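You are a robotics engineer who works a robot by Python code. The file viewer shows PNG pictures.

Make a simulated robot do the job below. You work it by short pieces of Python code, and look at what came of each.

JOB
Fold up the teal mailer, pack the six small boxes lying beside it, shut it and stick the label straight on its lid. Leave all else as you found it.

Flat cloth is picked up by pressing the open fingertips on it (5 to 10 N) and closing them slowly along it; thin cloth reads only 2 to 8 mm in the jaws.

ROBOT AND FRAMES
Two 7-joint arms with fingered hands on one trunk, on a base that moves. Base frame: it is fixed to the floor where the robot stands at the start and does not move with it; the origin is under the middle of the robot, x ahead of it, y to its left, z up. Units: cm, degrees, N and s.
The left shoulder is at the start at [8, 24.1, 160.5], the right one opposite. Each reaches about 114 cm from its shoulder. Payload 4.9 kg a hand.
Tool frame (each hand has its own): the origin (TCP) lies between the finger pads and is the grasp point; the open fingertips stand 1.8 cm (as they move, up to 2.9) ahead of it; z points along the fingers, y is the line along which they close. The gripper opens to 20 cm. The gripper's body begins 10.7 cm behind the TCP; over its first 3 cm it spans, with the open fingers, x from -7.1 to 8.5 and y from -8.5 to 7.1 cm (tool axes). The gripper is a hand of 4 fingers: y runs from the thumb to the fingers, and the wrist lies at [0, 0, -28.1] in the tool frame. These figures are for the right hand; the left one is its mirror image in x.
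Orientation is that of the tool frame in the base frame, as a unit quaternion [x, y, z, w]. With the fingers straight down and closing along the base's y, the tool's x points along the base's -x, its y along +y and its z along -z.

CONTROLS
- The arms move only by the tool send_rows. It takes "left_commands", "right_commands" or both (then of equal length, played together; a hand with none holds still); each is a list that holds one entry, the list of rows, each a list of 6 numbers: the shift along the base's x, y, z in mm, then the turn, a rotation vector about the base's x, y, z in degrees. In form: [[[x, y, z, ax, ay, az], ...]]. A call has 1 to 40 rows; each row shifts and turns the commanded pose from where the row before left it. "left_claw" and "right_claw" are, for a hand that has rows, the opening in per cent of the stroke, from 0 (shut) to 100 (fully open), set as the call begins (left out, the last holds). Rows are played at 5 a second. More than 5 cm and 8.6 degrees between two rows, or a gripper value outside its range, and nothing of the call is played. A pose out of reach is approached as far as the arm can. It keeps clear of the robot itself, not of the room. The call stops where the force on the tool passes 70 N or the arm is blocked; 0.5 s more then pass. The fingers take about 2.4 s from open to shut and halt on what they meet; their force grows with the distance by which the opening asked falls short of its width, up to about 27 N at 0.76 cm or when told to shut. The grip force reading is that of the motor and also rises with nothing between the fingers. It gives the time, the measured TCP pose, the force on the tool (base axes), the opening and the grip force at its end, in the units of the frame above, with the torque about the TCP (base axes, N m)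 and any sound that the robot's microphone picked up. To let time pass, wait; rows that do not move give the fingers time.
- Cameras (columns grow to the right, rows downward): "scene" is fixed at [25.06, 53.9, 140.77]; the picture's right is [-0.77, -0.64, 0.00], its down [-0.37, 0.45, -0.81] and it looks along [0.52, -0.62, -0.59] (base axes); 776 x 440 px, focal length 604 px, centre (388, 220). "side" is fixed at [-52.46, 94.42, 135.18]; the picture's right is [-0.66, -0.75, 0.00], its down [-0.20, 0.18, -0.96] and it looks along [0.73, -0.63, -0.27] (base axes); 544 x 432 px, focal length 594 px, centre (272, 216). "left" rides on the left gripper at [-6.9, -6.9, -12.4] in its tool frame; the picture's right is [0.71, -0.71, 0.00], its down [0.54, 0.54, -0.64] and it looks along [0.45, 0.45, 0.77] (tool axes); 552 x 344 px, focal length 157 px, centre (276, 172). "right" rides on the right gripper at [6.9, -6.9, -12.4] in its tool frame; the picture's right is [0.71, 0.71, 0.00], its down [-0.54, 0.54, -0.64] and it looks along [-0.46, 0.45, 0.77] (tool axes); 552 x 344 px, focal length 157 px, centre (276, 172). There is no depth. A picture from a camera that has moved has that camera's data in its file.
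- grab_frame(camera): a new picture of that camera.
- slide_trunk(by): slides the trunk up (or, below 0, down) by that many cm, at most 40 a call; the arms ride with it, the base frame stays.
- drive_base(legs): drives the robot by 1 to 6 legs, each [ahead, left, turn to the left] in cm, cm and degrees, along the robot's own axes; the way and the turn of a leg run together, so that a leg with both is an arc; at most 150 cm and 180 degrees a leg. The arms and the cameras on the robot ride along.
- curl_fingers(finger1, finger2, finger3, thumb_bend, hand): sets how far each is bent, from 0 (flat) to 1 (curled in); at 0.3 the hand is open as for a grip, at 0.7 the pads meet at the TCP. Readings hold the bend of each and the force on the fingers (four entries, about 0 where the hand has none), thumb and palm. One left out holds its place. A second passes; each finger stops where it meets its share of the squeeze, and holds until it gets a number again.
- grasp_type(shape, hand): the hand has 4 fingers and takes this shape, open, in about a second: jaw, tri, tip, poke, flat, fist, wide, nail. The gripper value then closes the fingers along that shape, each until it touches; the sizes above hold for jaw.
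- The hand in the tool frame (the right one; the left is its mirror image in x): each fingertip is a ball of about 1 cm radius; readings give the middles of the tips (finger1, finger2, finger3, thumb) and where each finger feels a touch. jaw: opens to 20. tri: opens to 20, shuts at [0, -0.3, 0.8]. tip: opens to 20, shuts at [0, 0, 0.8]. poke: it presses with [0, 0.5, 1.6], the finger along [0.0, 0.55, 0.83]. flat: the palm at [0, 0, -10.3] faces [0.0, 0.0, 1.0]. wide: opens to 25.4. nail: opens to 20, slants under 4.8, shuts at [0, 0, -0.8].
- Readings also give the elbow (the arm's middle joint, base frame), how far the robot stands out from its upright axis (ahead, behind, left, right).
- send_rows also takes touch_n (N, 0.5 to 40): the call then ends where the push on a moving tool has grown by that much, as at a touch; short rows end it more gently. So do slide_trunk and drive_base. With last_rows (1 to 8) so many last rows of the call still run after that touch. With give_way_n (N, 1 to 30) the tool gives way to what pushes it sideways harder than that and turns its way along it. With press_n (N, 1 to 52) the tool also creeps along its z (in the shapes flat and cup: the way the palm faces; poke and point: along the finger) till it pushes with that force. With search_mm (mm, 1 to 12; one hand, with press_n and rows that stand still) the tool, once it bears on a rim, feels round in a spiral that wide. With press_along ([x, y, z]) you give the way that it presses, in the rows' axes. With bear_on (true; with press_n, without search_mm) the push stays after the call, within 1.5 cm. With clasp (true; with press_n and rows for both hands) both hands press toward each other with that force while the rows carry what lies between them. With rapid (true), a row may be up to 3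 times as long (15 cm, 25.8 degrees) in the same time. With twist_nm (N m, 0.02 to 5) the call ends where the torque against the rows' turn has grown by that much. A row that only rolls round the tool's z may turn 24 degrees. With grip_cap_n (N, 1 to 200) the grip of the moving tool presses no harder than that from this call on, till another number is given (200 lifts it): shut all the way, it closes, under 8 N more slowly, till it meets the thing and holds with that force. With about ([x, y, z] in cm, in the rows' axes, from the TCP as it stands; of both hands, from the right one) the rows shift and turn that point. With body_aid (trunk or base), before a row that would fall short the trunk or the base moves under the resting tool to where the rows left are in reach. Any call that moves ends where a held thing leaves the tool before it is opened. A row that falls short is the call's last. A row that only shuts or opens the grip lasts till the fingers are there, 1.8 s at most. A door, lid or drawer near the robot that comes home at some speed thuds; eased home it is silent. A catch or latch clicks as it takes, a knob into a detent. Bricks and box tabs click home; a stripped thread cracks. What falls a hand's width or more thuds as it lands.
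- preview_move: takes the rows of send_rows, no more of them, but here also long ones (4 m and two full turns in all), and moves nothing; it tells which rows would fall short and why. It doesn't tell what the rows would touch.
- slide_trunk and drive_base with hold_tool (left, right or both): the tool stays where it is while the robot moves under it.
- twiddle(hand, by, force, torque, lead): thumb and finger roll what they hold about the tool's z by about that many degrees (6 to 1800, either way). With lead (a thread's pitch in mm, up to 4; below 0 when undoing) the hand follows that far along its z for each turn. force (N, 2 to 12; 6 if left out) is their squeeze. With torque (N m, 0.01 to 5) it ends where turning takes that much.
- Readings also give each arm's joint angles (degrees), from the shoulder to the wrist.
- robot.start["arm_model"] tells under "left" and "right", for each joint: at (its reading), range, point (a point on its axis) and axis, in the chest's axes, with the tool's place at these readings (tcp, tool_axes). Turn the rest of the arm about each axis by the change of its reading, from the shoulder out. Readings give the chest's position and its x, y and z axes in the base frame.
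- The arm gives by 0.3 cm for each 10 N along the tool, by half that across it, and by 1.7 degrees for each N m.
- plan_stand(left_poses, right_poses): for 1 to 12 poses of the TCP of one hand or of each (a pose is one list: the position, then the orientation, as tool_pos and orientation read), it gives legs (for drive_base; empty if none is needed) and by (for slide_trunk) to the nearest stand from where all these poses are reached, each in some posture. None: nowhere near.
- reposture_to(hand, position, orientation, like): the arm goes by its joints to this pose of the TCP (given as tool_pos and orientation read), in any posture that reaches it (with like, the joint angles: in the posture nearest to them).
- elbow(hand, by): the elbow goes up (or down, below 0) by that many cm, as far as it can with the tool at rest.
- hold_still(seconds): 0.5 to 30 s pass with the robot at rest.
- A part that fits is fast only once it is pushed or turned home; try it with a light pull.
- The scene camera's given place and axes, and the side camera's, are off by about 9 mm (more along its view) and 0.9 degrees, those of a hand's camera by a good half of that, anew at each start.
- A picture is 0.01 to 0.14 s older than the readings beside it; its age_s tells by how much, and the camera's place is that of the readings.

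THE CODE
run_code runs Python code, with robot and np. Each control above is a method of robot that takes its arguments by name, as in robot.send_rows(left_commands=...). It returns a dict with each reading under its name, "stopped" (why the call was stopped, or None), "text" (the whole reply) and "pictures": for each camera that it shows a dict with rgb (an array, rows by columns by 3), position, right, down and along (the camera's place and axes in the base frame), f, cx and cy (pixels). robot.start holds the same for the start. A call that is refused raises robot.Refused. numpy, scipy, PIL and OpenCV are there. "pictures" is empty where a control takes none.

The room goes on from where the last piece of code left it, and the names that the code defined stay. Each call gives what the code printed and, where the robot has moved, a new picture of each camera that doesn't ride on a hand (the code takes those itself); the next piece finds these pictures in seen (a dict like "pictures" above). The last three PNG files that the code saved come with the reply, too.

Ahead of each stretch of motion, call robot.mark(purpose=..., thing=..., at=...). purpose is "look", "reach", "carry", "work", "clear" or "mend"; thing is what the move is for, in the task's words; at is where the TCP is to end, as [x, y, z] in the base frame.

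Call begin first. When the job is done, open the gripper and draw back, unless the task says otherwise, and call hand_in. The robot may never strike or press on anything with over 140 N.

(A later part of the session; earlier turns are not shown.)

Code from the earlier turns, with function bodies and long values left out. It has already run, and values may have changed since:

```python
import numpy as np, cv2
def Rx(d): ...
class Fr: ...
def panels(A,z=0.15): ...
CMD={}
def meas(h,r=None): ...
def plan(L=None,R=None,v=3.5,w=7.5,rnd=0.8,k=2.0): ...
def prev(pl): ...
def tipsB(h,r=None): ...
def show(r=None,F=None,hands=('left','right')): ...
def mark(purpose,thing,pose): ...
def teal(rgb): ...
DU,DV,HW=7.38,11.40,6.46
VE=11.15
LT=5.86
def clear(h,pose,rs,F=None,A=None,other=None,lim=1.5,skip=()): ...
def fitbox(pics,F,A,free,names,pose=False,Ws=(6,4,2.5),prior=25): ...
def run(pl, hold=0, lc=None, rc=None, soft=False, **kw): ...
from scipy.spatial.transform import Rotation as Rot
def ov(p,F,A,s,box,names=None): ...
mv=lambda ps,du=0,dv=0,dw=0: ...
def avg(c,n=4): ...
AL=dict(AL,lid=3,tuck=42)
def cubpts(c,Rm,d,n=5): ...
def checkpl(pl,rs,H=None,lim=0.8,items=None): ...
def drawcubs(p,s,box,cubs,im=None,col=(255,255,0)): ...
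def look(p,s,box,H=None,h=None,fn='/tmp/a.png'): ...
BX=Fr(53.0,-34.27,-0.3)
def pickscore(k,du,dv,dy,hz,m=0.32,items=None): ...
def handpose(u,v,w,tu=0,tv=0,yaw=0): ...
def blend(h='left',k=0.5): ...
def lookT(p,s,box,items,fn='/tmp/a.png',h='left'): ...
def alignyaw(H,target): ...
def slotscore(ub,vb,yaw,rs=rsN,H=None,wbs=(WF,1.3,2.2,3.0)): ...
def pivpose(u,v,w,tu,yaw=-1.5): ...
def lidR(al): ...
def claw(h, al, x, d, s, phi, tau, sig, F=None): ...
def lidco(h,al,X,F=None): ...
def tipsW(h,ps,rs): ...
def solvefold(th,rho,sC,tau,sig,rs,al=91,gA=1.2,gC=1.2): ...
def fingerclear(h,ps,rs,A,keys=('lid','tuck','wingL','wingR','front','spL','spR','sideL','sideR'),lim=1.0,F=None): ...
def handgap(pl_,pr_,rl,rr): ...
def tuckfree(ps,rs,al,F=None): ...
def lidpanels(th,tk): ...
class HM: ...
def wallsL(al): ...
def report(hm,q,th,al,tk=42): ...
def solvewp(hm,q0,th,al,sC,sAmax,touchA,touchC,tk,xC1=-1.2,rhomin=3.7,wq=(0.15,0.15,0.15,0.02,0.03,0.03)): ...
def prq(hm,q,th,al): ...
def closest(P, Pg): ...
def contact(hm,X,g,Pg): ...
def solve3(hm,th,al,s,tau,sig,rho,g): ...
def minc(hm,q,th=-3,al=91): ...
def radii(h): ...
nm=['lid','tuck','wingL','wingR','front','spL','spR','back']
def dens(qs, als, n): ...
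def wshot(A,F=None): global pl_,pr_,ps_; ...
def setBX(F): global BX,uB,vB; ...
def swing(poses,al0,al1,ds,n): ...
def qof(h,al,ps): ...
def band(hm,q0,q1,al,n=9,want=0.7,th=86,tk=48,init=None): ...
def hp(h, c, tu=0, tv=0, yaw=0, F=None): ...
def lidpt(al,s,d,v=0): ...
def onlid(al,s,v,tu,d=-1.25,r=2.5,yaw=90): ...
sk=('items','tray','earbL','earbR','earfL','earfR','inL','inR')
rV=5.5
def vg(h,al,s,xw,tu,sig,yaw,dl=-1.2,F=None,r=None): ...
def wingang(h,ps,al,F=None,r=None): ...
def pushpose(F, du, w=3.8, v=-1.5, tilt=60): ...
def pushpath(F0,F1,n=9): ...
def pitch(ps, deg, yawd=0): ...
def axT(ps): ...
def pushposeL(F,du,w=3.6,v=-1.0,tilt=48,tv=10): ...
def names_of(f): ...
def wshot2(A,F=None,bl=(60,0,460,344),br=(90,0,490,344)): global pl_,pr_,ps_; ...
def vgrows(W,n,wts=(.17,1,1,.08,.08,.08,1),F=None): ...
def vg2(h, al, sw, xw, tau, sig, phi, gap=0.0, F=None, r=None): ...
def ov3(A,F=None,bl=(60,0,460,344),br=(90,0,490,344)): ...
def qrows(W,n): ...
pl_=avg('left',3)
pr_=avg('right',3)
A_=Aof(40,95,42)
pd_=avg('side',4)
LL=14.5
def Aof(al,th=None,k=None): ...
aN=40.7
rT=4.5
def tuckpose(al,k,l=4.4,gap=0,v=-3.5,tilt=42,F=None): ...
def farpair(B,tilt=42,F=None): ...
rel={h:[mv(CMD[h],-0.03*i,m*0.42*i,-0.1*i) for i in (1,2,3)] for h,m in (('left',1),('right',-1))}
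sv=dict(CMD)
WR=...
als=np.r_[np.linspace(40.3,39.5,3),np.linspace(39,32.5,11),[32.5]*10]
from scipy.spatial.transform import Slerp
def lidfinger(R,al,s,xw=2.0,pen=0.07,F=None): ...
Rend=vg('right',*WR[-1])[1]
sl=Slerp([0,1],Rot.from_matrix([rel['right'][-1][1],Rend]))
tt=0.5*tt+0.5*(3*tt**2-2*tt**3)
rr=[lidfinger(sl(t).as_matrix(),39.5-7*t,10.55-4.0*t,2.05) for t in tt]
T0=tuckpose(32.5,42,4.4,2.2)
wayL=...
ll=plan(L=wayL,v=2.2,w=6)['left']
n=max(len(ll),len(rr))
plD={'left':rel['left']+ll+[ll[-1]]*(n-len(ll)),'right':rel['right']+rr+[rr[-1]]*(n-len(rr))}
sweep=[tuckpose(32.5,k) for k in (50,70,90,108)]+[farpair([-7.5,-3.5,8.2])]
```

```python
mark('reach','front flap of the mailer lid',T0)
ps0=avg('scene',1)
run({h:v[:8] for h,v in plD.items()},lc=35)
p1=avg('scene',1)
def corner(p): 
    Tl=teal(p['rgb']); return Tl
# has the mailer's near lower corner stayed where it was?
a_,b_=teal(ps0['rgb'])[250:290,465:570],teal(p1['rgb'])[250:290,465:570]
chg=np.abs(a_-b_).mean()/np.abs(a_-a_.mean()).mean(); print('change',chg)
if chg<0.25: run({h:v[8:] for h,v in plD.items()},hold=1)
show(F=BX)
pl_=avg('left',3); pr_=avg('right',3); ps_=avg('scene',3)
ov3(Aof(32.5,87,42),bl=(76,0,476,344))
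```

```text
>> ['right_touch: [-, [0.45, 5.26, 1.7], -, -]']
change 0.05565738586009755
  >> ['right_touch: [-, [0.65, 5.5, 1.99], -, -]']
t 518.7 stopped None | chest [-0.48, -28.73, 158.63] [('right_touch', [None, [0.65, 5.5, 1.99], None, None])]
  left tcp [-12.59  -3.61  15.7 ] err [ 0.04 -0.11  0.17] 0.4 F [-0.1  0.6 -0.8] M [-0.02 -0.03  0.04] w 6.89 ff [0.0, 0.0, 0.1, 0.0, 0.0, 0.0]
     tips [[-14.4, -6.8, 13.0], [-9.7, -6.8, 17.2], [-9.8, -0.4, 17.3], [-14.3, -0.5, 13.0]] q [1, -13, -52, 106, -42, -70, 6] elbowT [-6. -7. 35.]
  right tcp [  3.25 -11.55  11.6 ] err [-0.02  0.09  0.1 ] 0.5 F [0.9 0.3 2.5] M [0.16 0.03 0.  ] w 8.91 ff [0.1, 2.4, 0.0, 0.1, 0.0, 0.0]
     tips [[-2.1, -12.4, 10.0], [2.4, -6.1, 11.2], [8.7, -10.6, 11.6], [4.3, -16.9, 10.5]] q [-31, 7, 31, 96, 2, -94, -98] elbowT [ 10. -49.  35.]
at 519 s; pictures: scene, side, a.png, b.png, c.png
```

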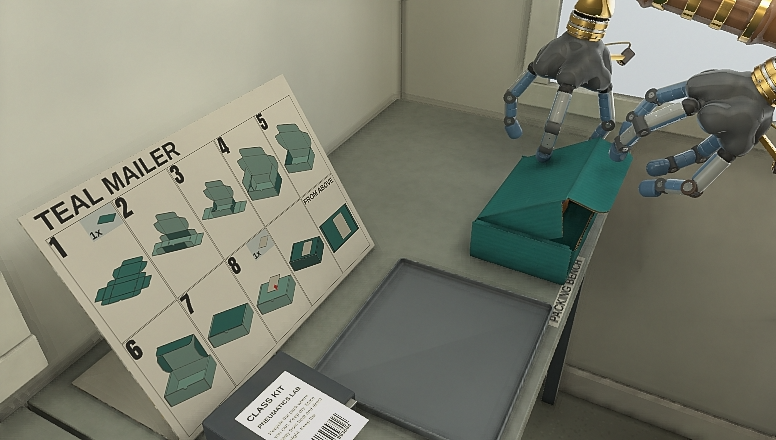

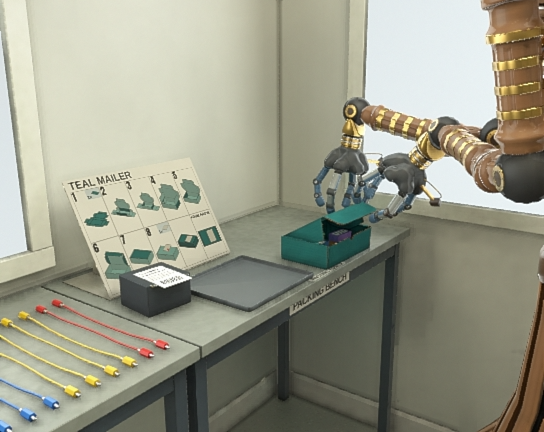

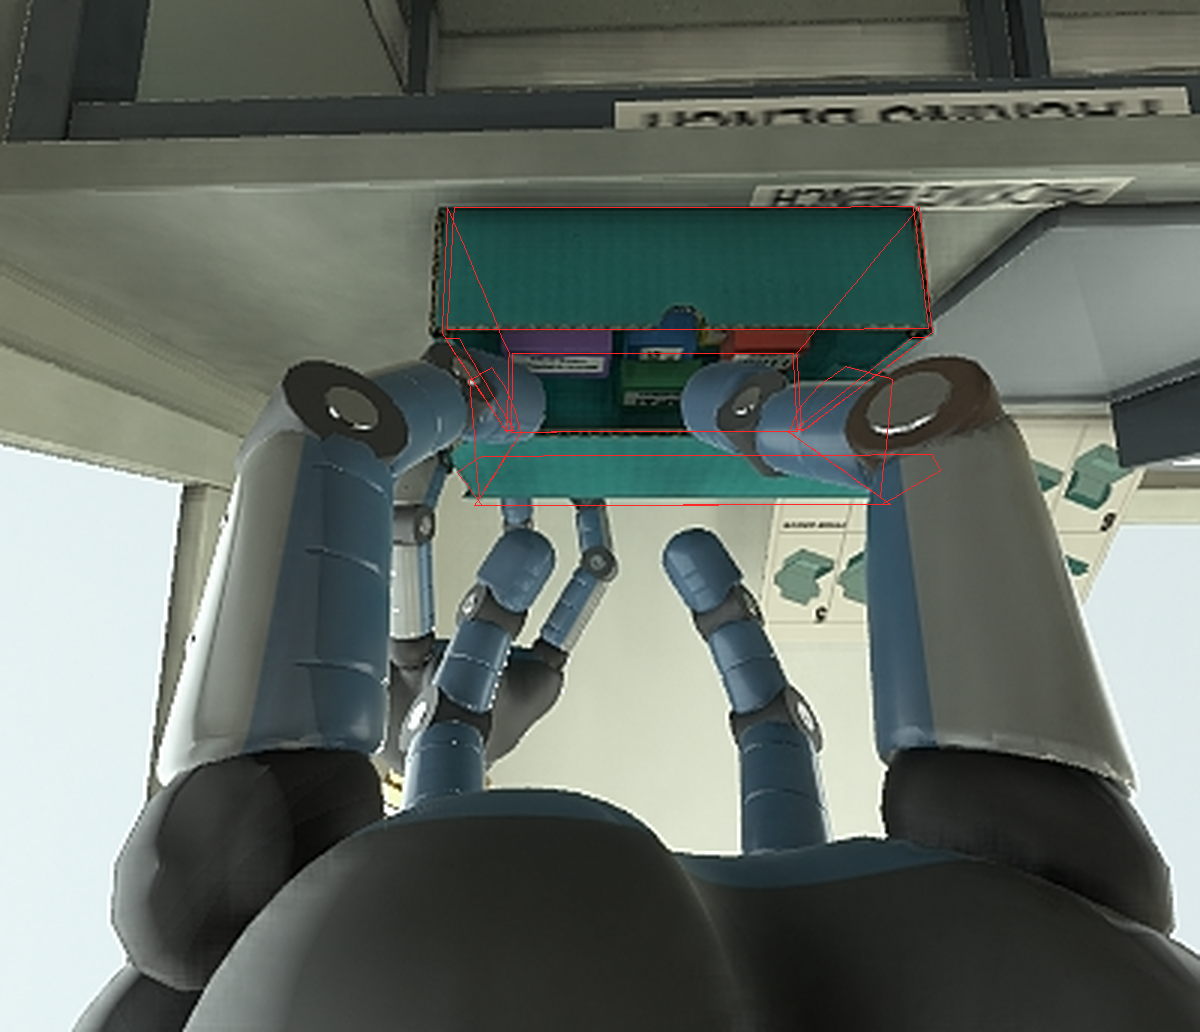

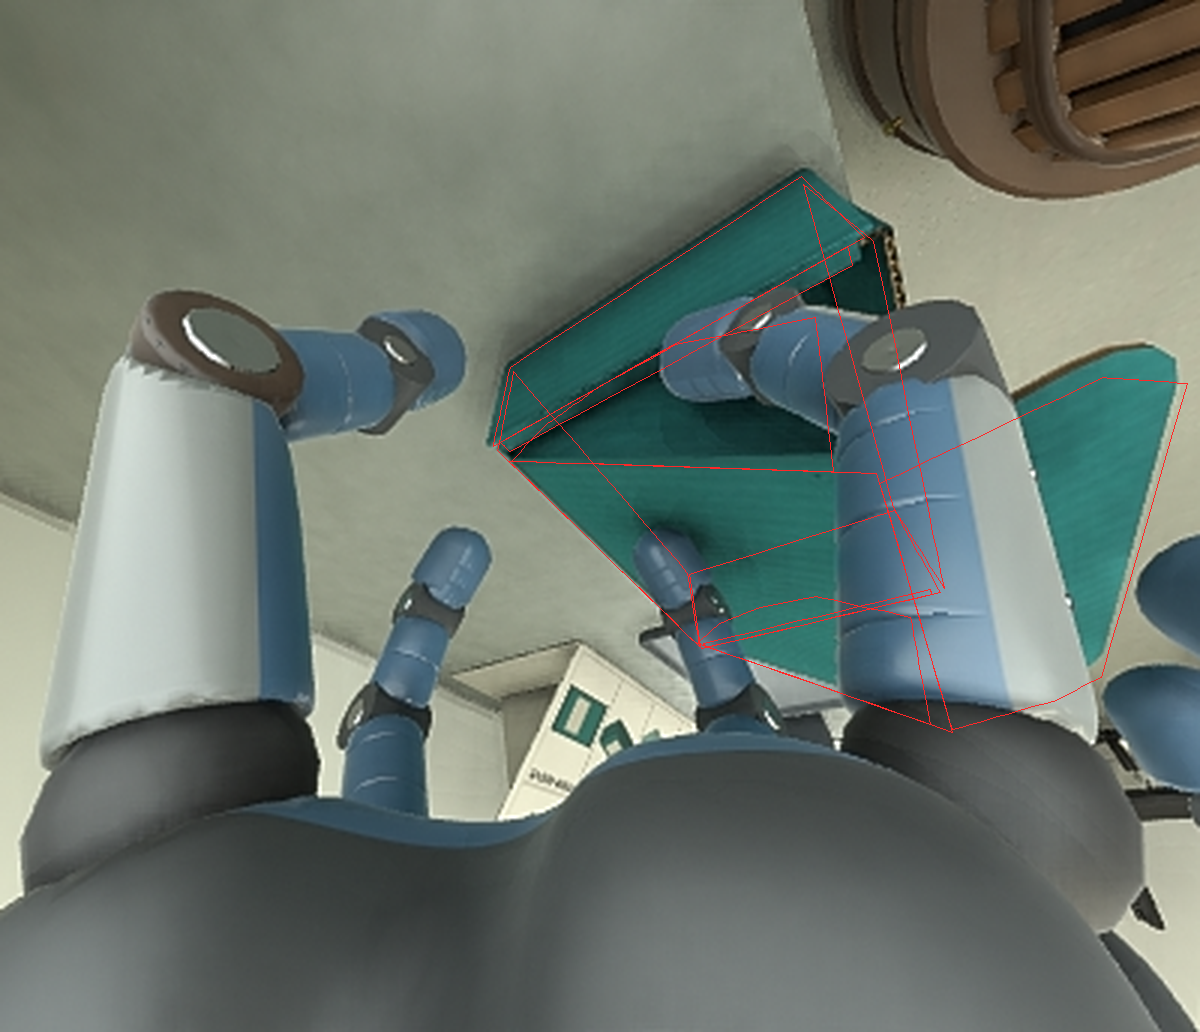

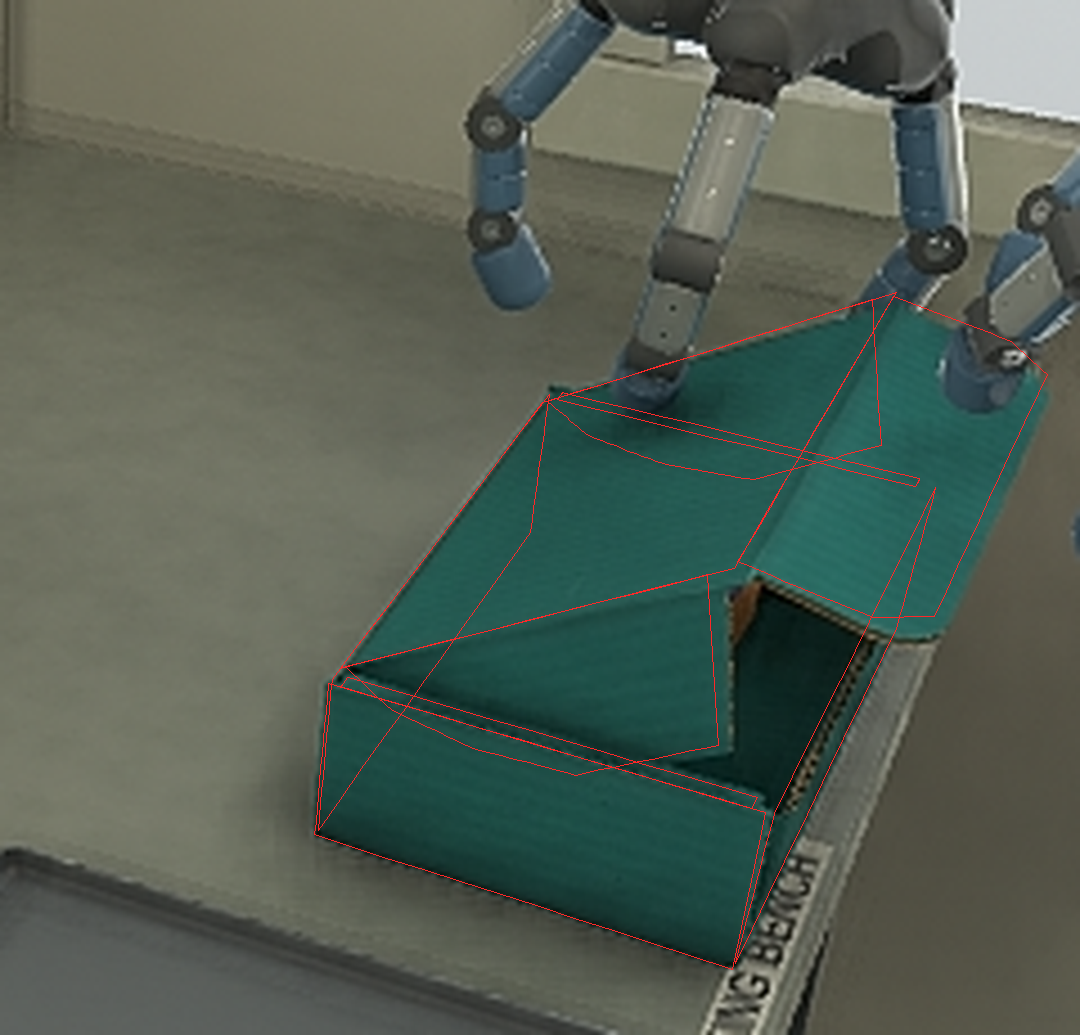

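```python
for L_ in (14.5,14.8):
    LL=L_
    F2,A2=fitbox([pl_,pr_,ps_],BX,Aof(31,87,48),['back','lid','tuck','front'],['tuck','sideL','sideR','lid','front','spR'],pose=True,Ws=(4,2.5))
    P_=panels(A2); print(L_,P_['lid'][:2].round(2).tolist(),P_['tuck'][2].round(2),P_['front'].round(2).tolist())
ov(ps_,F2,A2,8,(500,120,650,290),nm+['sideL']).save('/tmp/a.png')
ov(pl_,F2,A2,6,(200,50,410,190),nm+['sideL','sideR']).save('/tmp/b.png')
ov(pr_,F2,A2,4.5,(240,45,500,260),nm+['sideL','sideR']).save('/tmp/c.png')
```

```text
fit {'back': (92.0, 0.5), 'lid': (56.6, 0.6), 'tuck': (44.0, 0.6), 'front': (82.9, 1.4), 'a': (52.2, 0.0), 'b': (-36.0, 0.0), 'h': (-1.2, 0.2)} 145 0.25
14.5 [[7.16, 10.4, 6.61], [-5.21, 10.4, 14.16]] [-10.94   8.6   12.87] [[-7.39, 11.17, 0.15], [-8.19, 11.17, 6.56], [-8.19, -11.17, 6.56], [-7.39, -11.17, 0.15]]
fit {'back': (91.9, 0.5), 'lid': (57.1, 0.6), 'tuck': (47.2, 0.6), 'front': (85.3, 0.7), 'a': (52.2, 0.0), 'b': (-36.0, 0.0), 'h': (-1.1, 0.2)} 145 0.28
14.8 [[7.17, 10.4, 6.61], [-5.51, 10.4, 14.23]] [-11.15   8.6   12.59] [[-7.39, 11.17, 0.15], [-7.92, 11.17, 6.59], [-7.92, -11.17, 6.59], [-7.39, -11.17, 0.15]]
at 519 s; pictures: a.png, b.png, c.png
```

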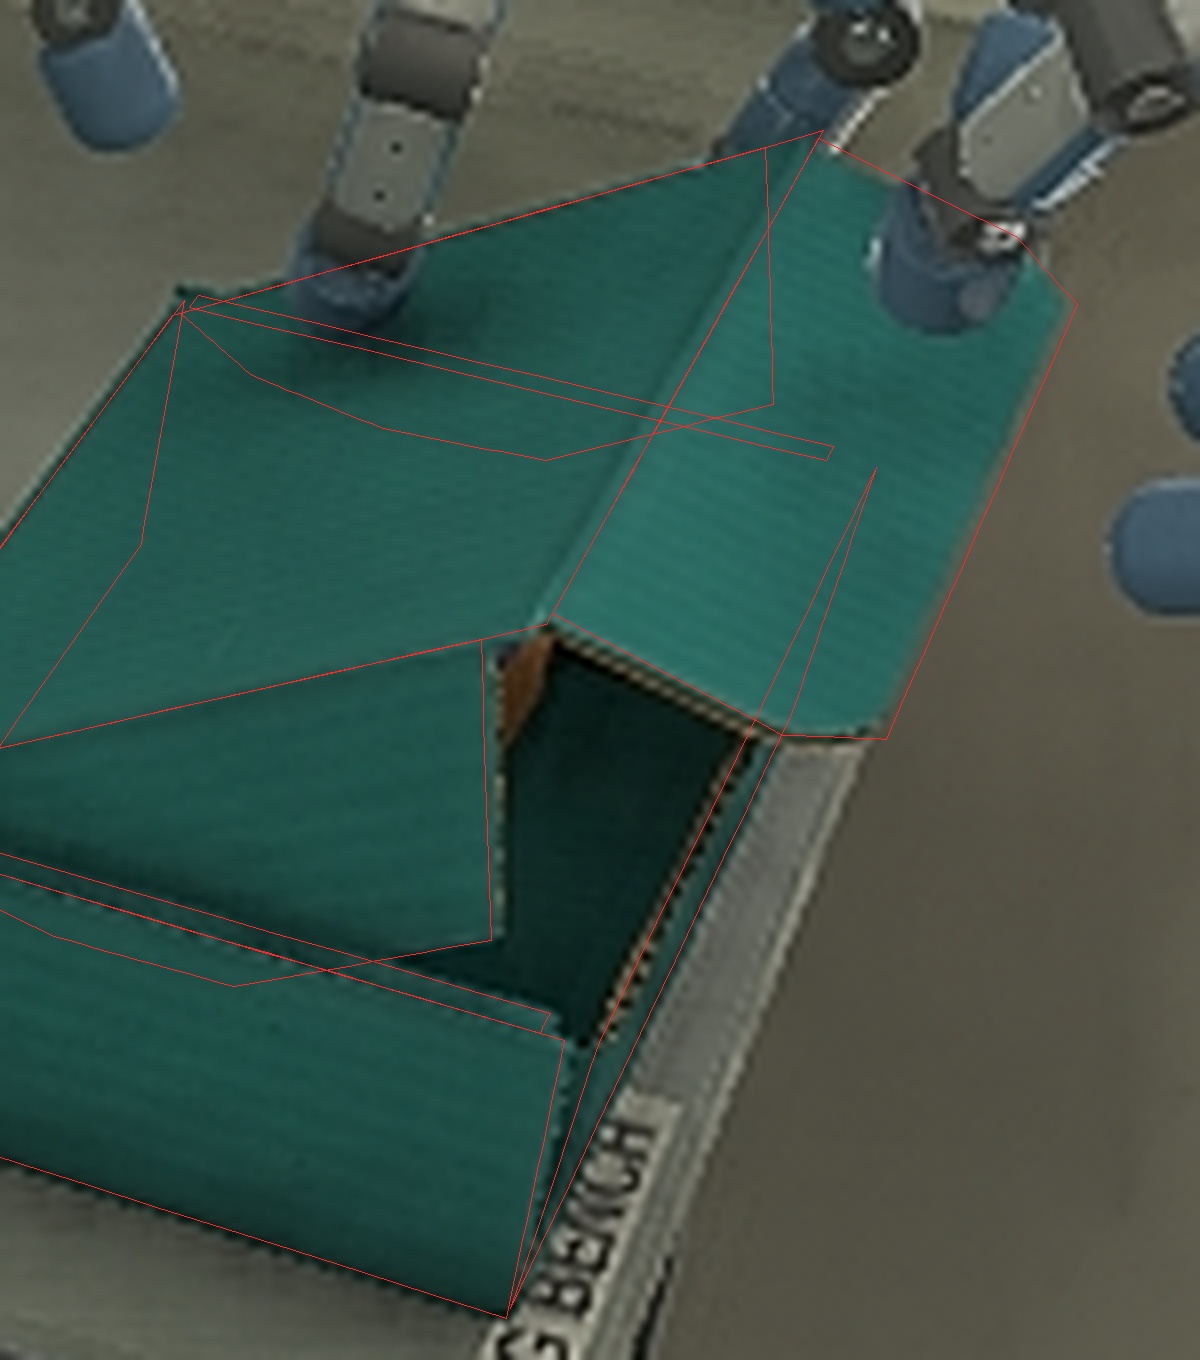

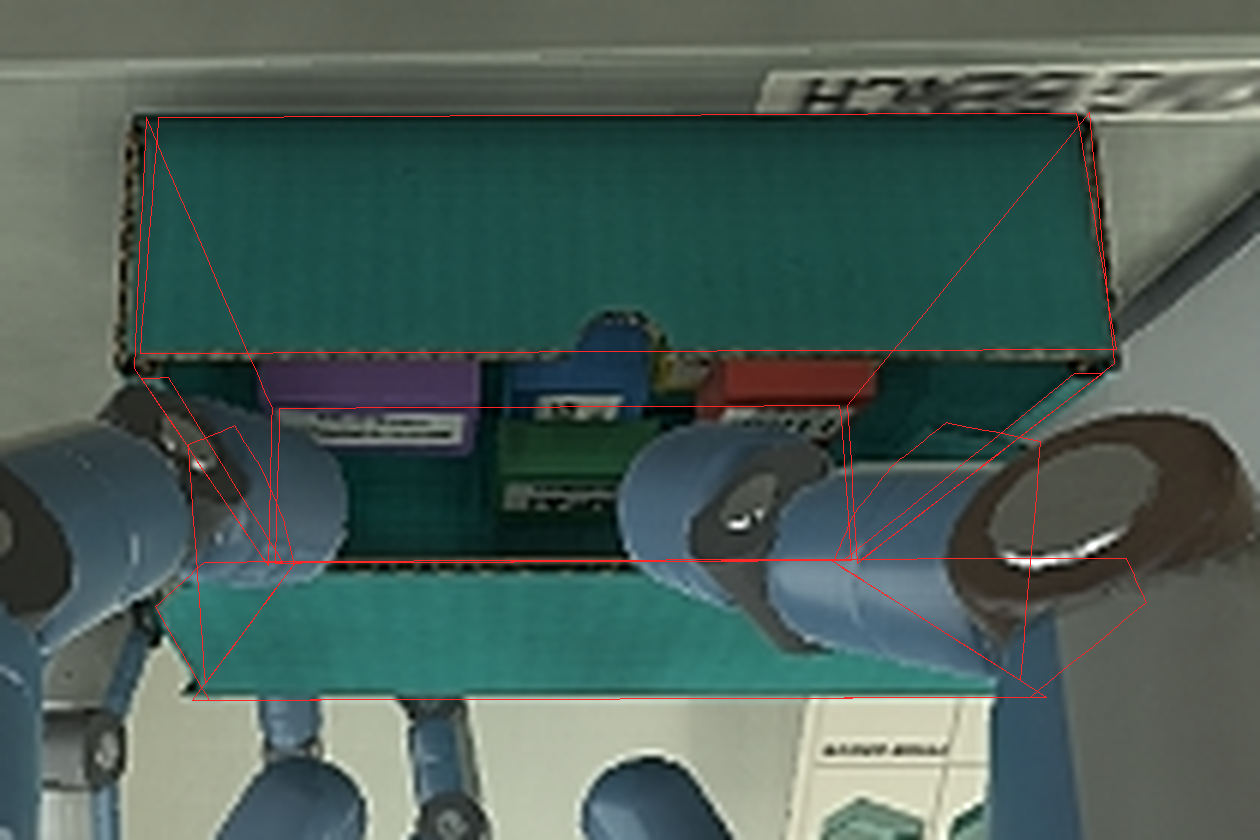

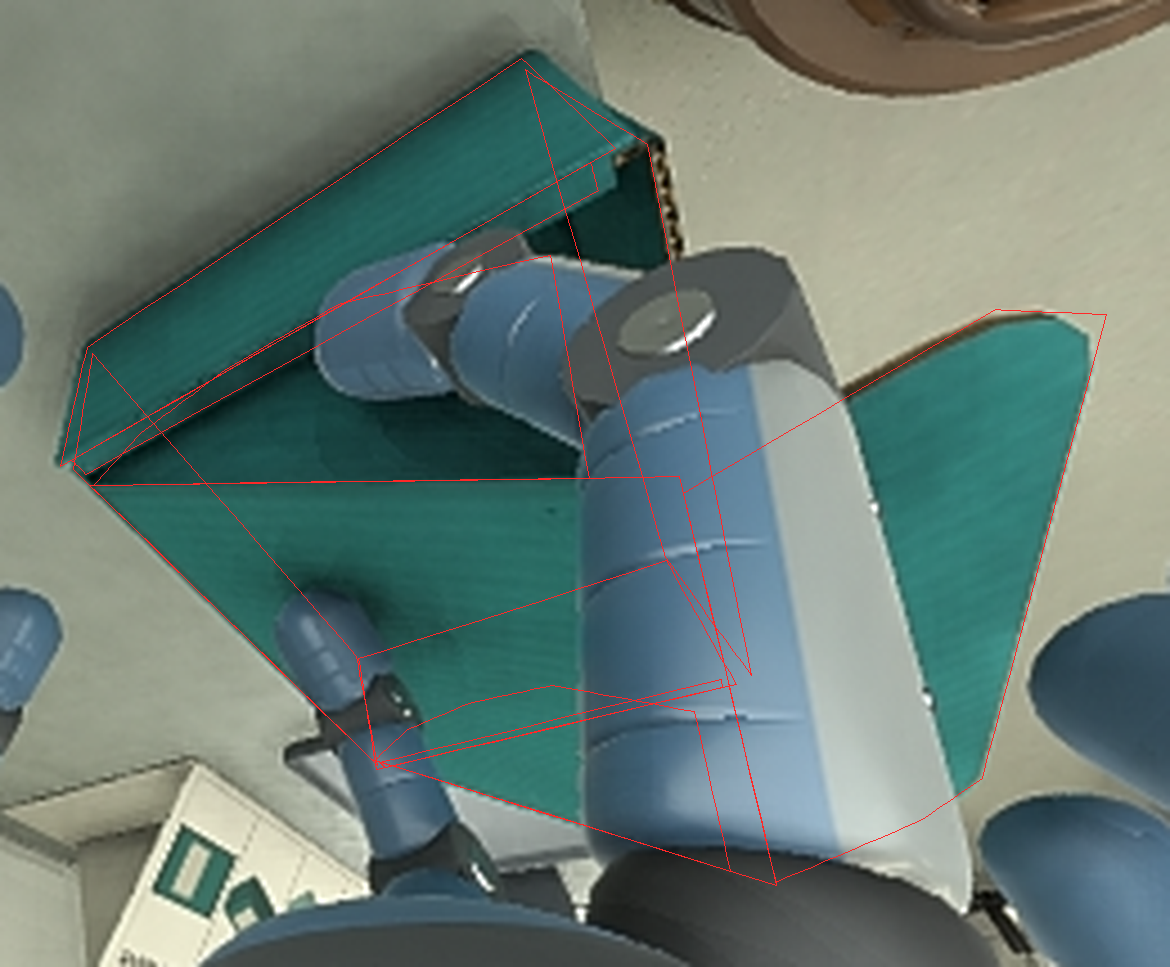

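```python
LL=14.6; HG=np.array([7.2,0,6.6]); setBX(Fr(52.2,-36.0,-1.2)); AL.update(front=85.5,wingL=87,wingR=87)
def Aof(al,th=None,k=None,back=91.7): 
    A=dict(AL,back=back,lid=180-back-al)
    if th is not None: A.update(wingL=th,wingR=th)
    if k is not None: A['tuck']=k
    return A
print(panels(Aof(31.2))['lid'][:2].round(2),lidco('right',31.2,tipsB('right'))[:2].round(2))
blend('left',0.5)
sw=[tuckpose(31.2,45,4.3,1.3),tuckpose(31.2,45,4.3,0.3)]+[tuckpose(31.2,k,4.3,g) for k,g in ((53,0.1),(63,0.1),(73,0.05),(83,0),(92,0),(100,0),(106,0))]
print([BX.inv(tipsW('left',p,rT))[1].round(1).tolist() for p in sw[::2]])
mark('work','fold the front flap of the lid in',sw[-1])
run({'left':sw},hold=2); show(F=BX)
pl_=avg('left',3); pr_=avg('right',3); ps_=avg('scene',3)
def ov4(A,F=None):
    F=F or BX
    ov(ps_,F,A,7,(455,130,640,295),nm+['sideL']).save('/tmp/a.png'); ov(pl_,F,A,4,(130,30,450,220),nm+['sideL','sideR']).save('/tmp/b.png'); ov(pr_,F,A,4.5,(220,35,480,250),nm+['sideL','sideR']).save('/tmp/c.png')
ov4(Aof(31.2,87,106))
```

```text
[[ 7.2  10.4   6.61]
 [-5.29 10.4  14.17]] [[ 1.82  1.92  9.74]
 [-4.48 -1.43  6.51]]
[[-10.1, -6.7, 15.6], [-9.8, -6.7, 13.8], [-9.3, -6.7, 12.2], [-8.4, -6.7, 11.0], [-7.6, -6.7, 10.3]]
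  >> ['left_mean force: [-2.48, -0.36, 1.93]', 'left_touch: [-, [0.54, 4.3, 1.88], [4.18, 0.51, 1.93], -]', 'right_mean force: [0.73, 0.25, 0.57]', 'right_touch: [-, [0.54, 5.44, 1.99], -, -]']
t 521.4 stopped None | chest [-0.52, -28.72, 158.63] [('left_touch', [None, [0.54, 4.3, 1.88], [4.18, 0.51, 1.93], None]), ('right_touch', [None, [0.54, 5.44, 1.99], None, None])]
  left tcp [-10.56  -3.48   8.85] err [-0.09  0.02  0.06] 0.1 F [-2.1  0.1  2.2] M [ 0.02 -0.06  0.06] w 6.86 ff [0.0, 0.4, 2.8, 0.1, 0.0, 0.1]
     tips [[-12.4, -6.7, 6.2], [-7.7, -6.7, 10.4], [-7.9, -0.4, 10.3], [-12.3, -0.3, 6.2]] q [1, -10, -51, 96, -42, -63, 12] elbowT [-4. -7. 34.]
  right tcp [  3.25 -11.41  11.55] err [0.   0.08 0.05] 0.4 F [0.5 0.  0.5] M [-0.   -0.02  0.  ] w 8.92 ff [0.0, 1.0, 0.0, 0.0, 0.0, 0.0]
     tips [[-2.1, -12.2, 9.9], [2.4, -5.9, 11.1], [8.7, -10.5, 11.6], [4.2, -16.8, 10.4]] q [-31, 7, 31, 96, 1, -94, -98] elbowT [ 10. -49.  35.]
at 521 s; pictures: scene, side, a.png, b.png, c.png
```

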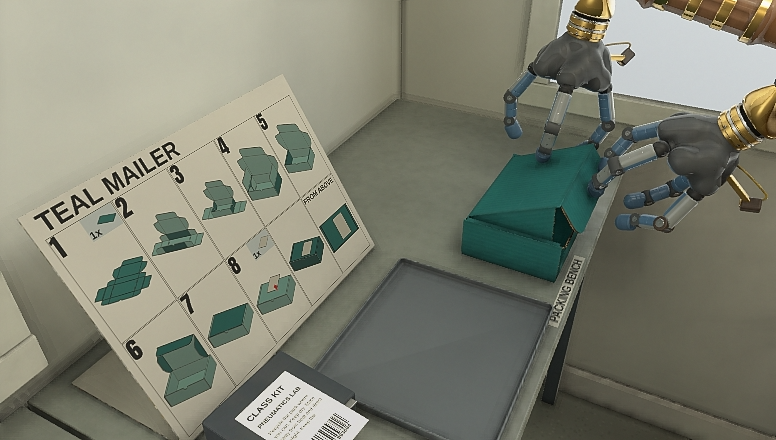

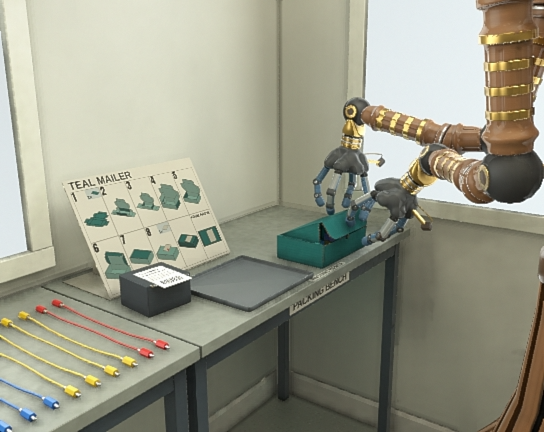

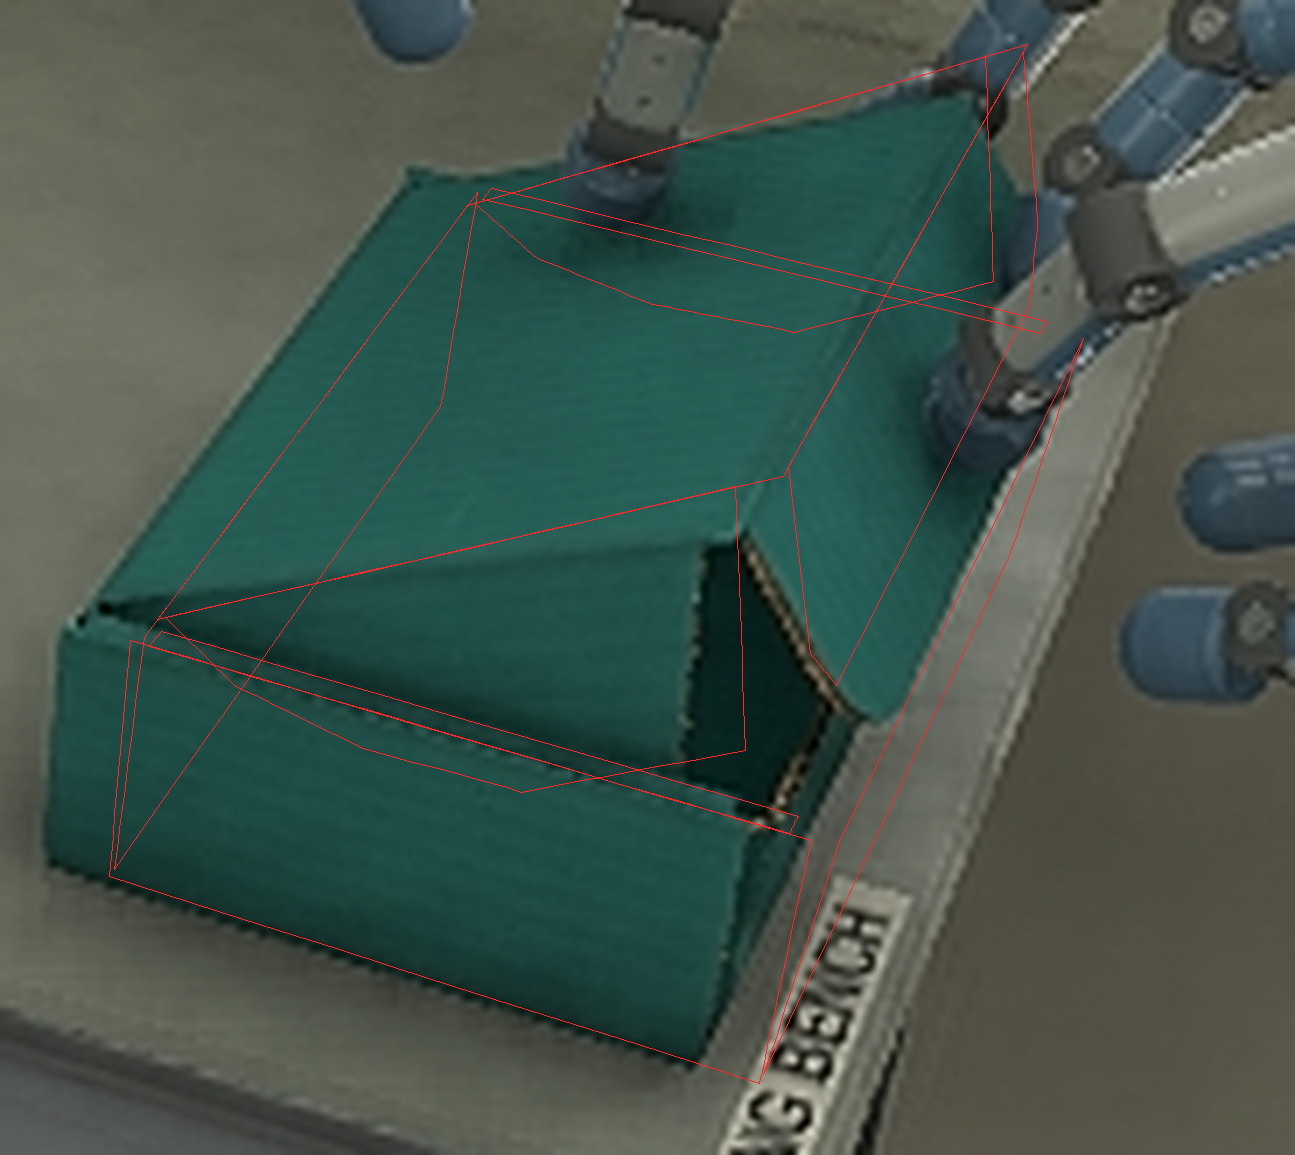

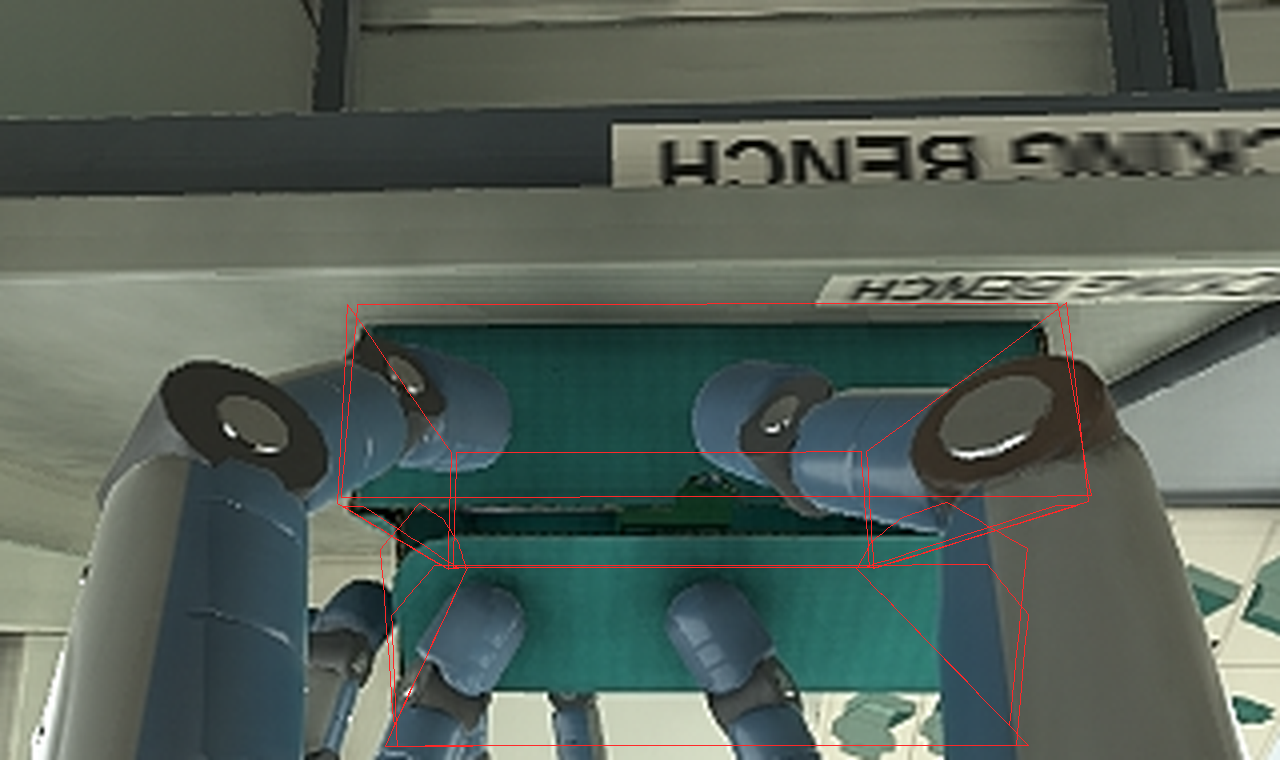

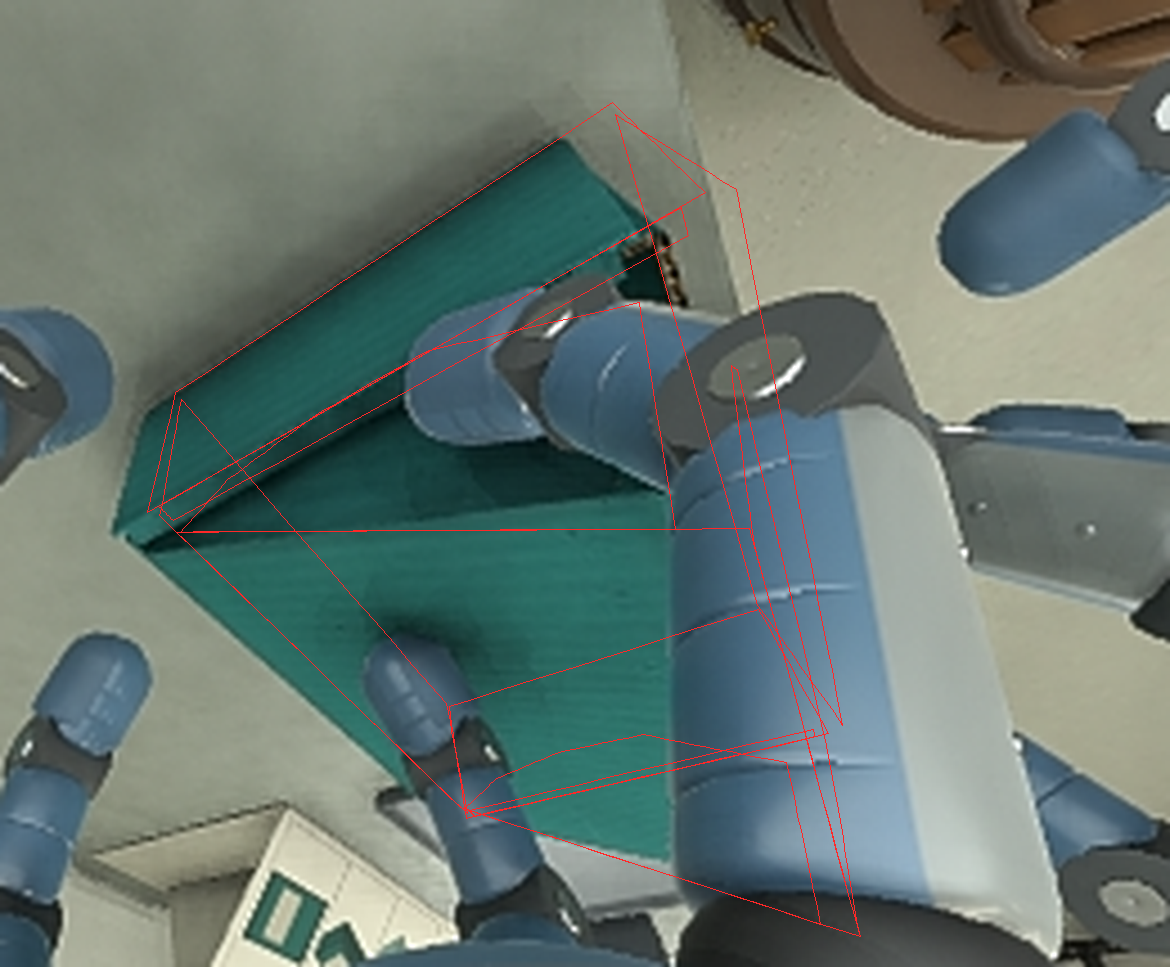

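```python
F2,A2=fitbox([pl_,pr_,ps_],Fr(53.7,-36,-1.2),Aof(24.5,87,78),['back','lid','tuck'],['tuck','sideL','sideR','lid','spR','wingL'],pose=True,Ws=(4,2.5))
P_=panels(A2); print(P_['lid'][:2].round(2).tolist(),P_['tuck'][2].round(2),180-A2['back']-A2['lid'])
ov4(A2,F2)
print(F2.inv(tipsB('left')).round(2).tolist(),F2.inv(tipsB('right')).round(2).tolist())
```

```text
fit {'back': (92.5, 0.7), 'lid': (63.5, 0.8), 'tuck': (79.5, 1.1), 'a': (53.7, 0.1), 'b': (-35.9, 0.0), 'h': (-0.5, 0.3)} 108 0.33
[[7.11, 10.4, 6.6], [-6.22, 10.4, 12.56]] [-9.55  8.6   7.73] 24.07688940953072
[[-14.04, -6.65, 6.19], [-9.28, -6.73, 10.38], [-9.44, -0.41, 10.29], [-13.83, -0.32, 6.17]] [[-3.79, -12.33, 9.93], [0.8, -6.09, 11.13], [7.08, -10.72, 11.56], [2.49, -16.96, 10.42]]
at 521 s; pictures: a.png, b.png, c.png
```

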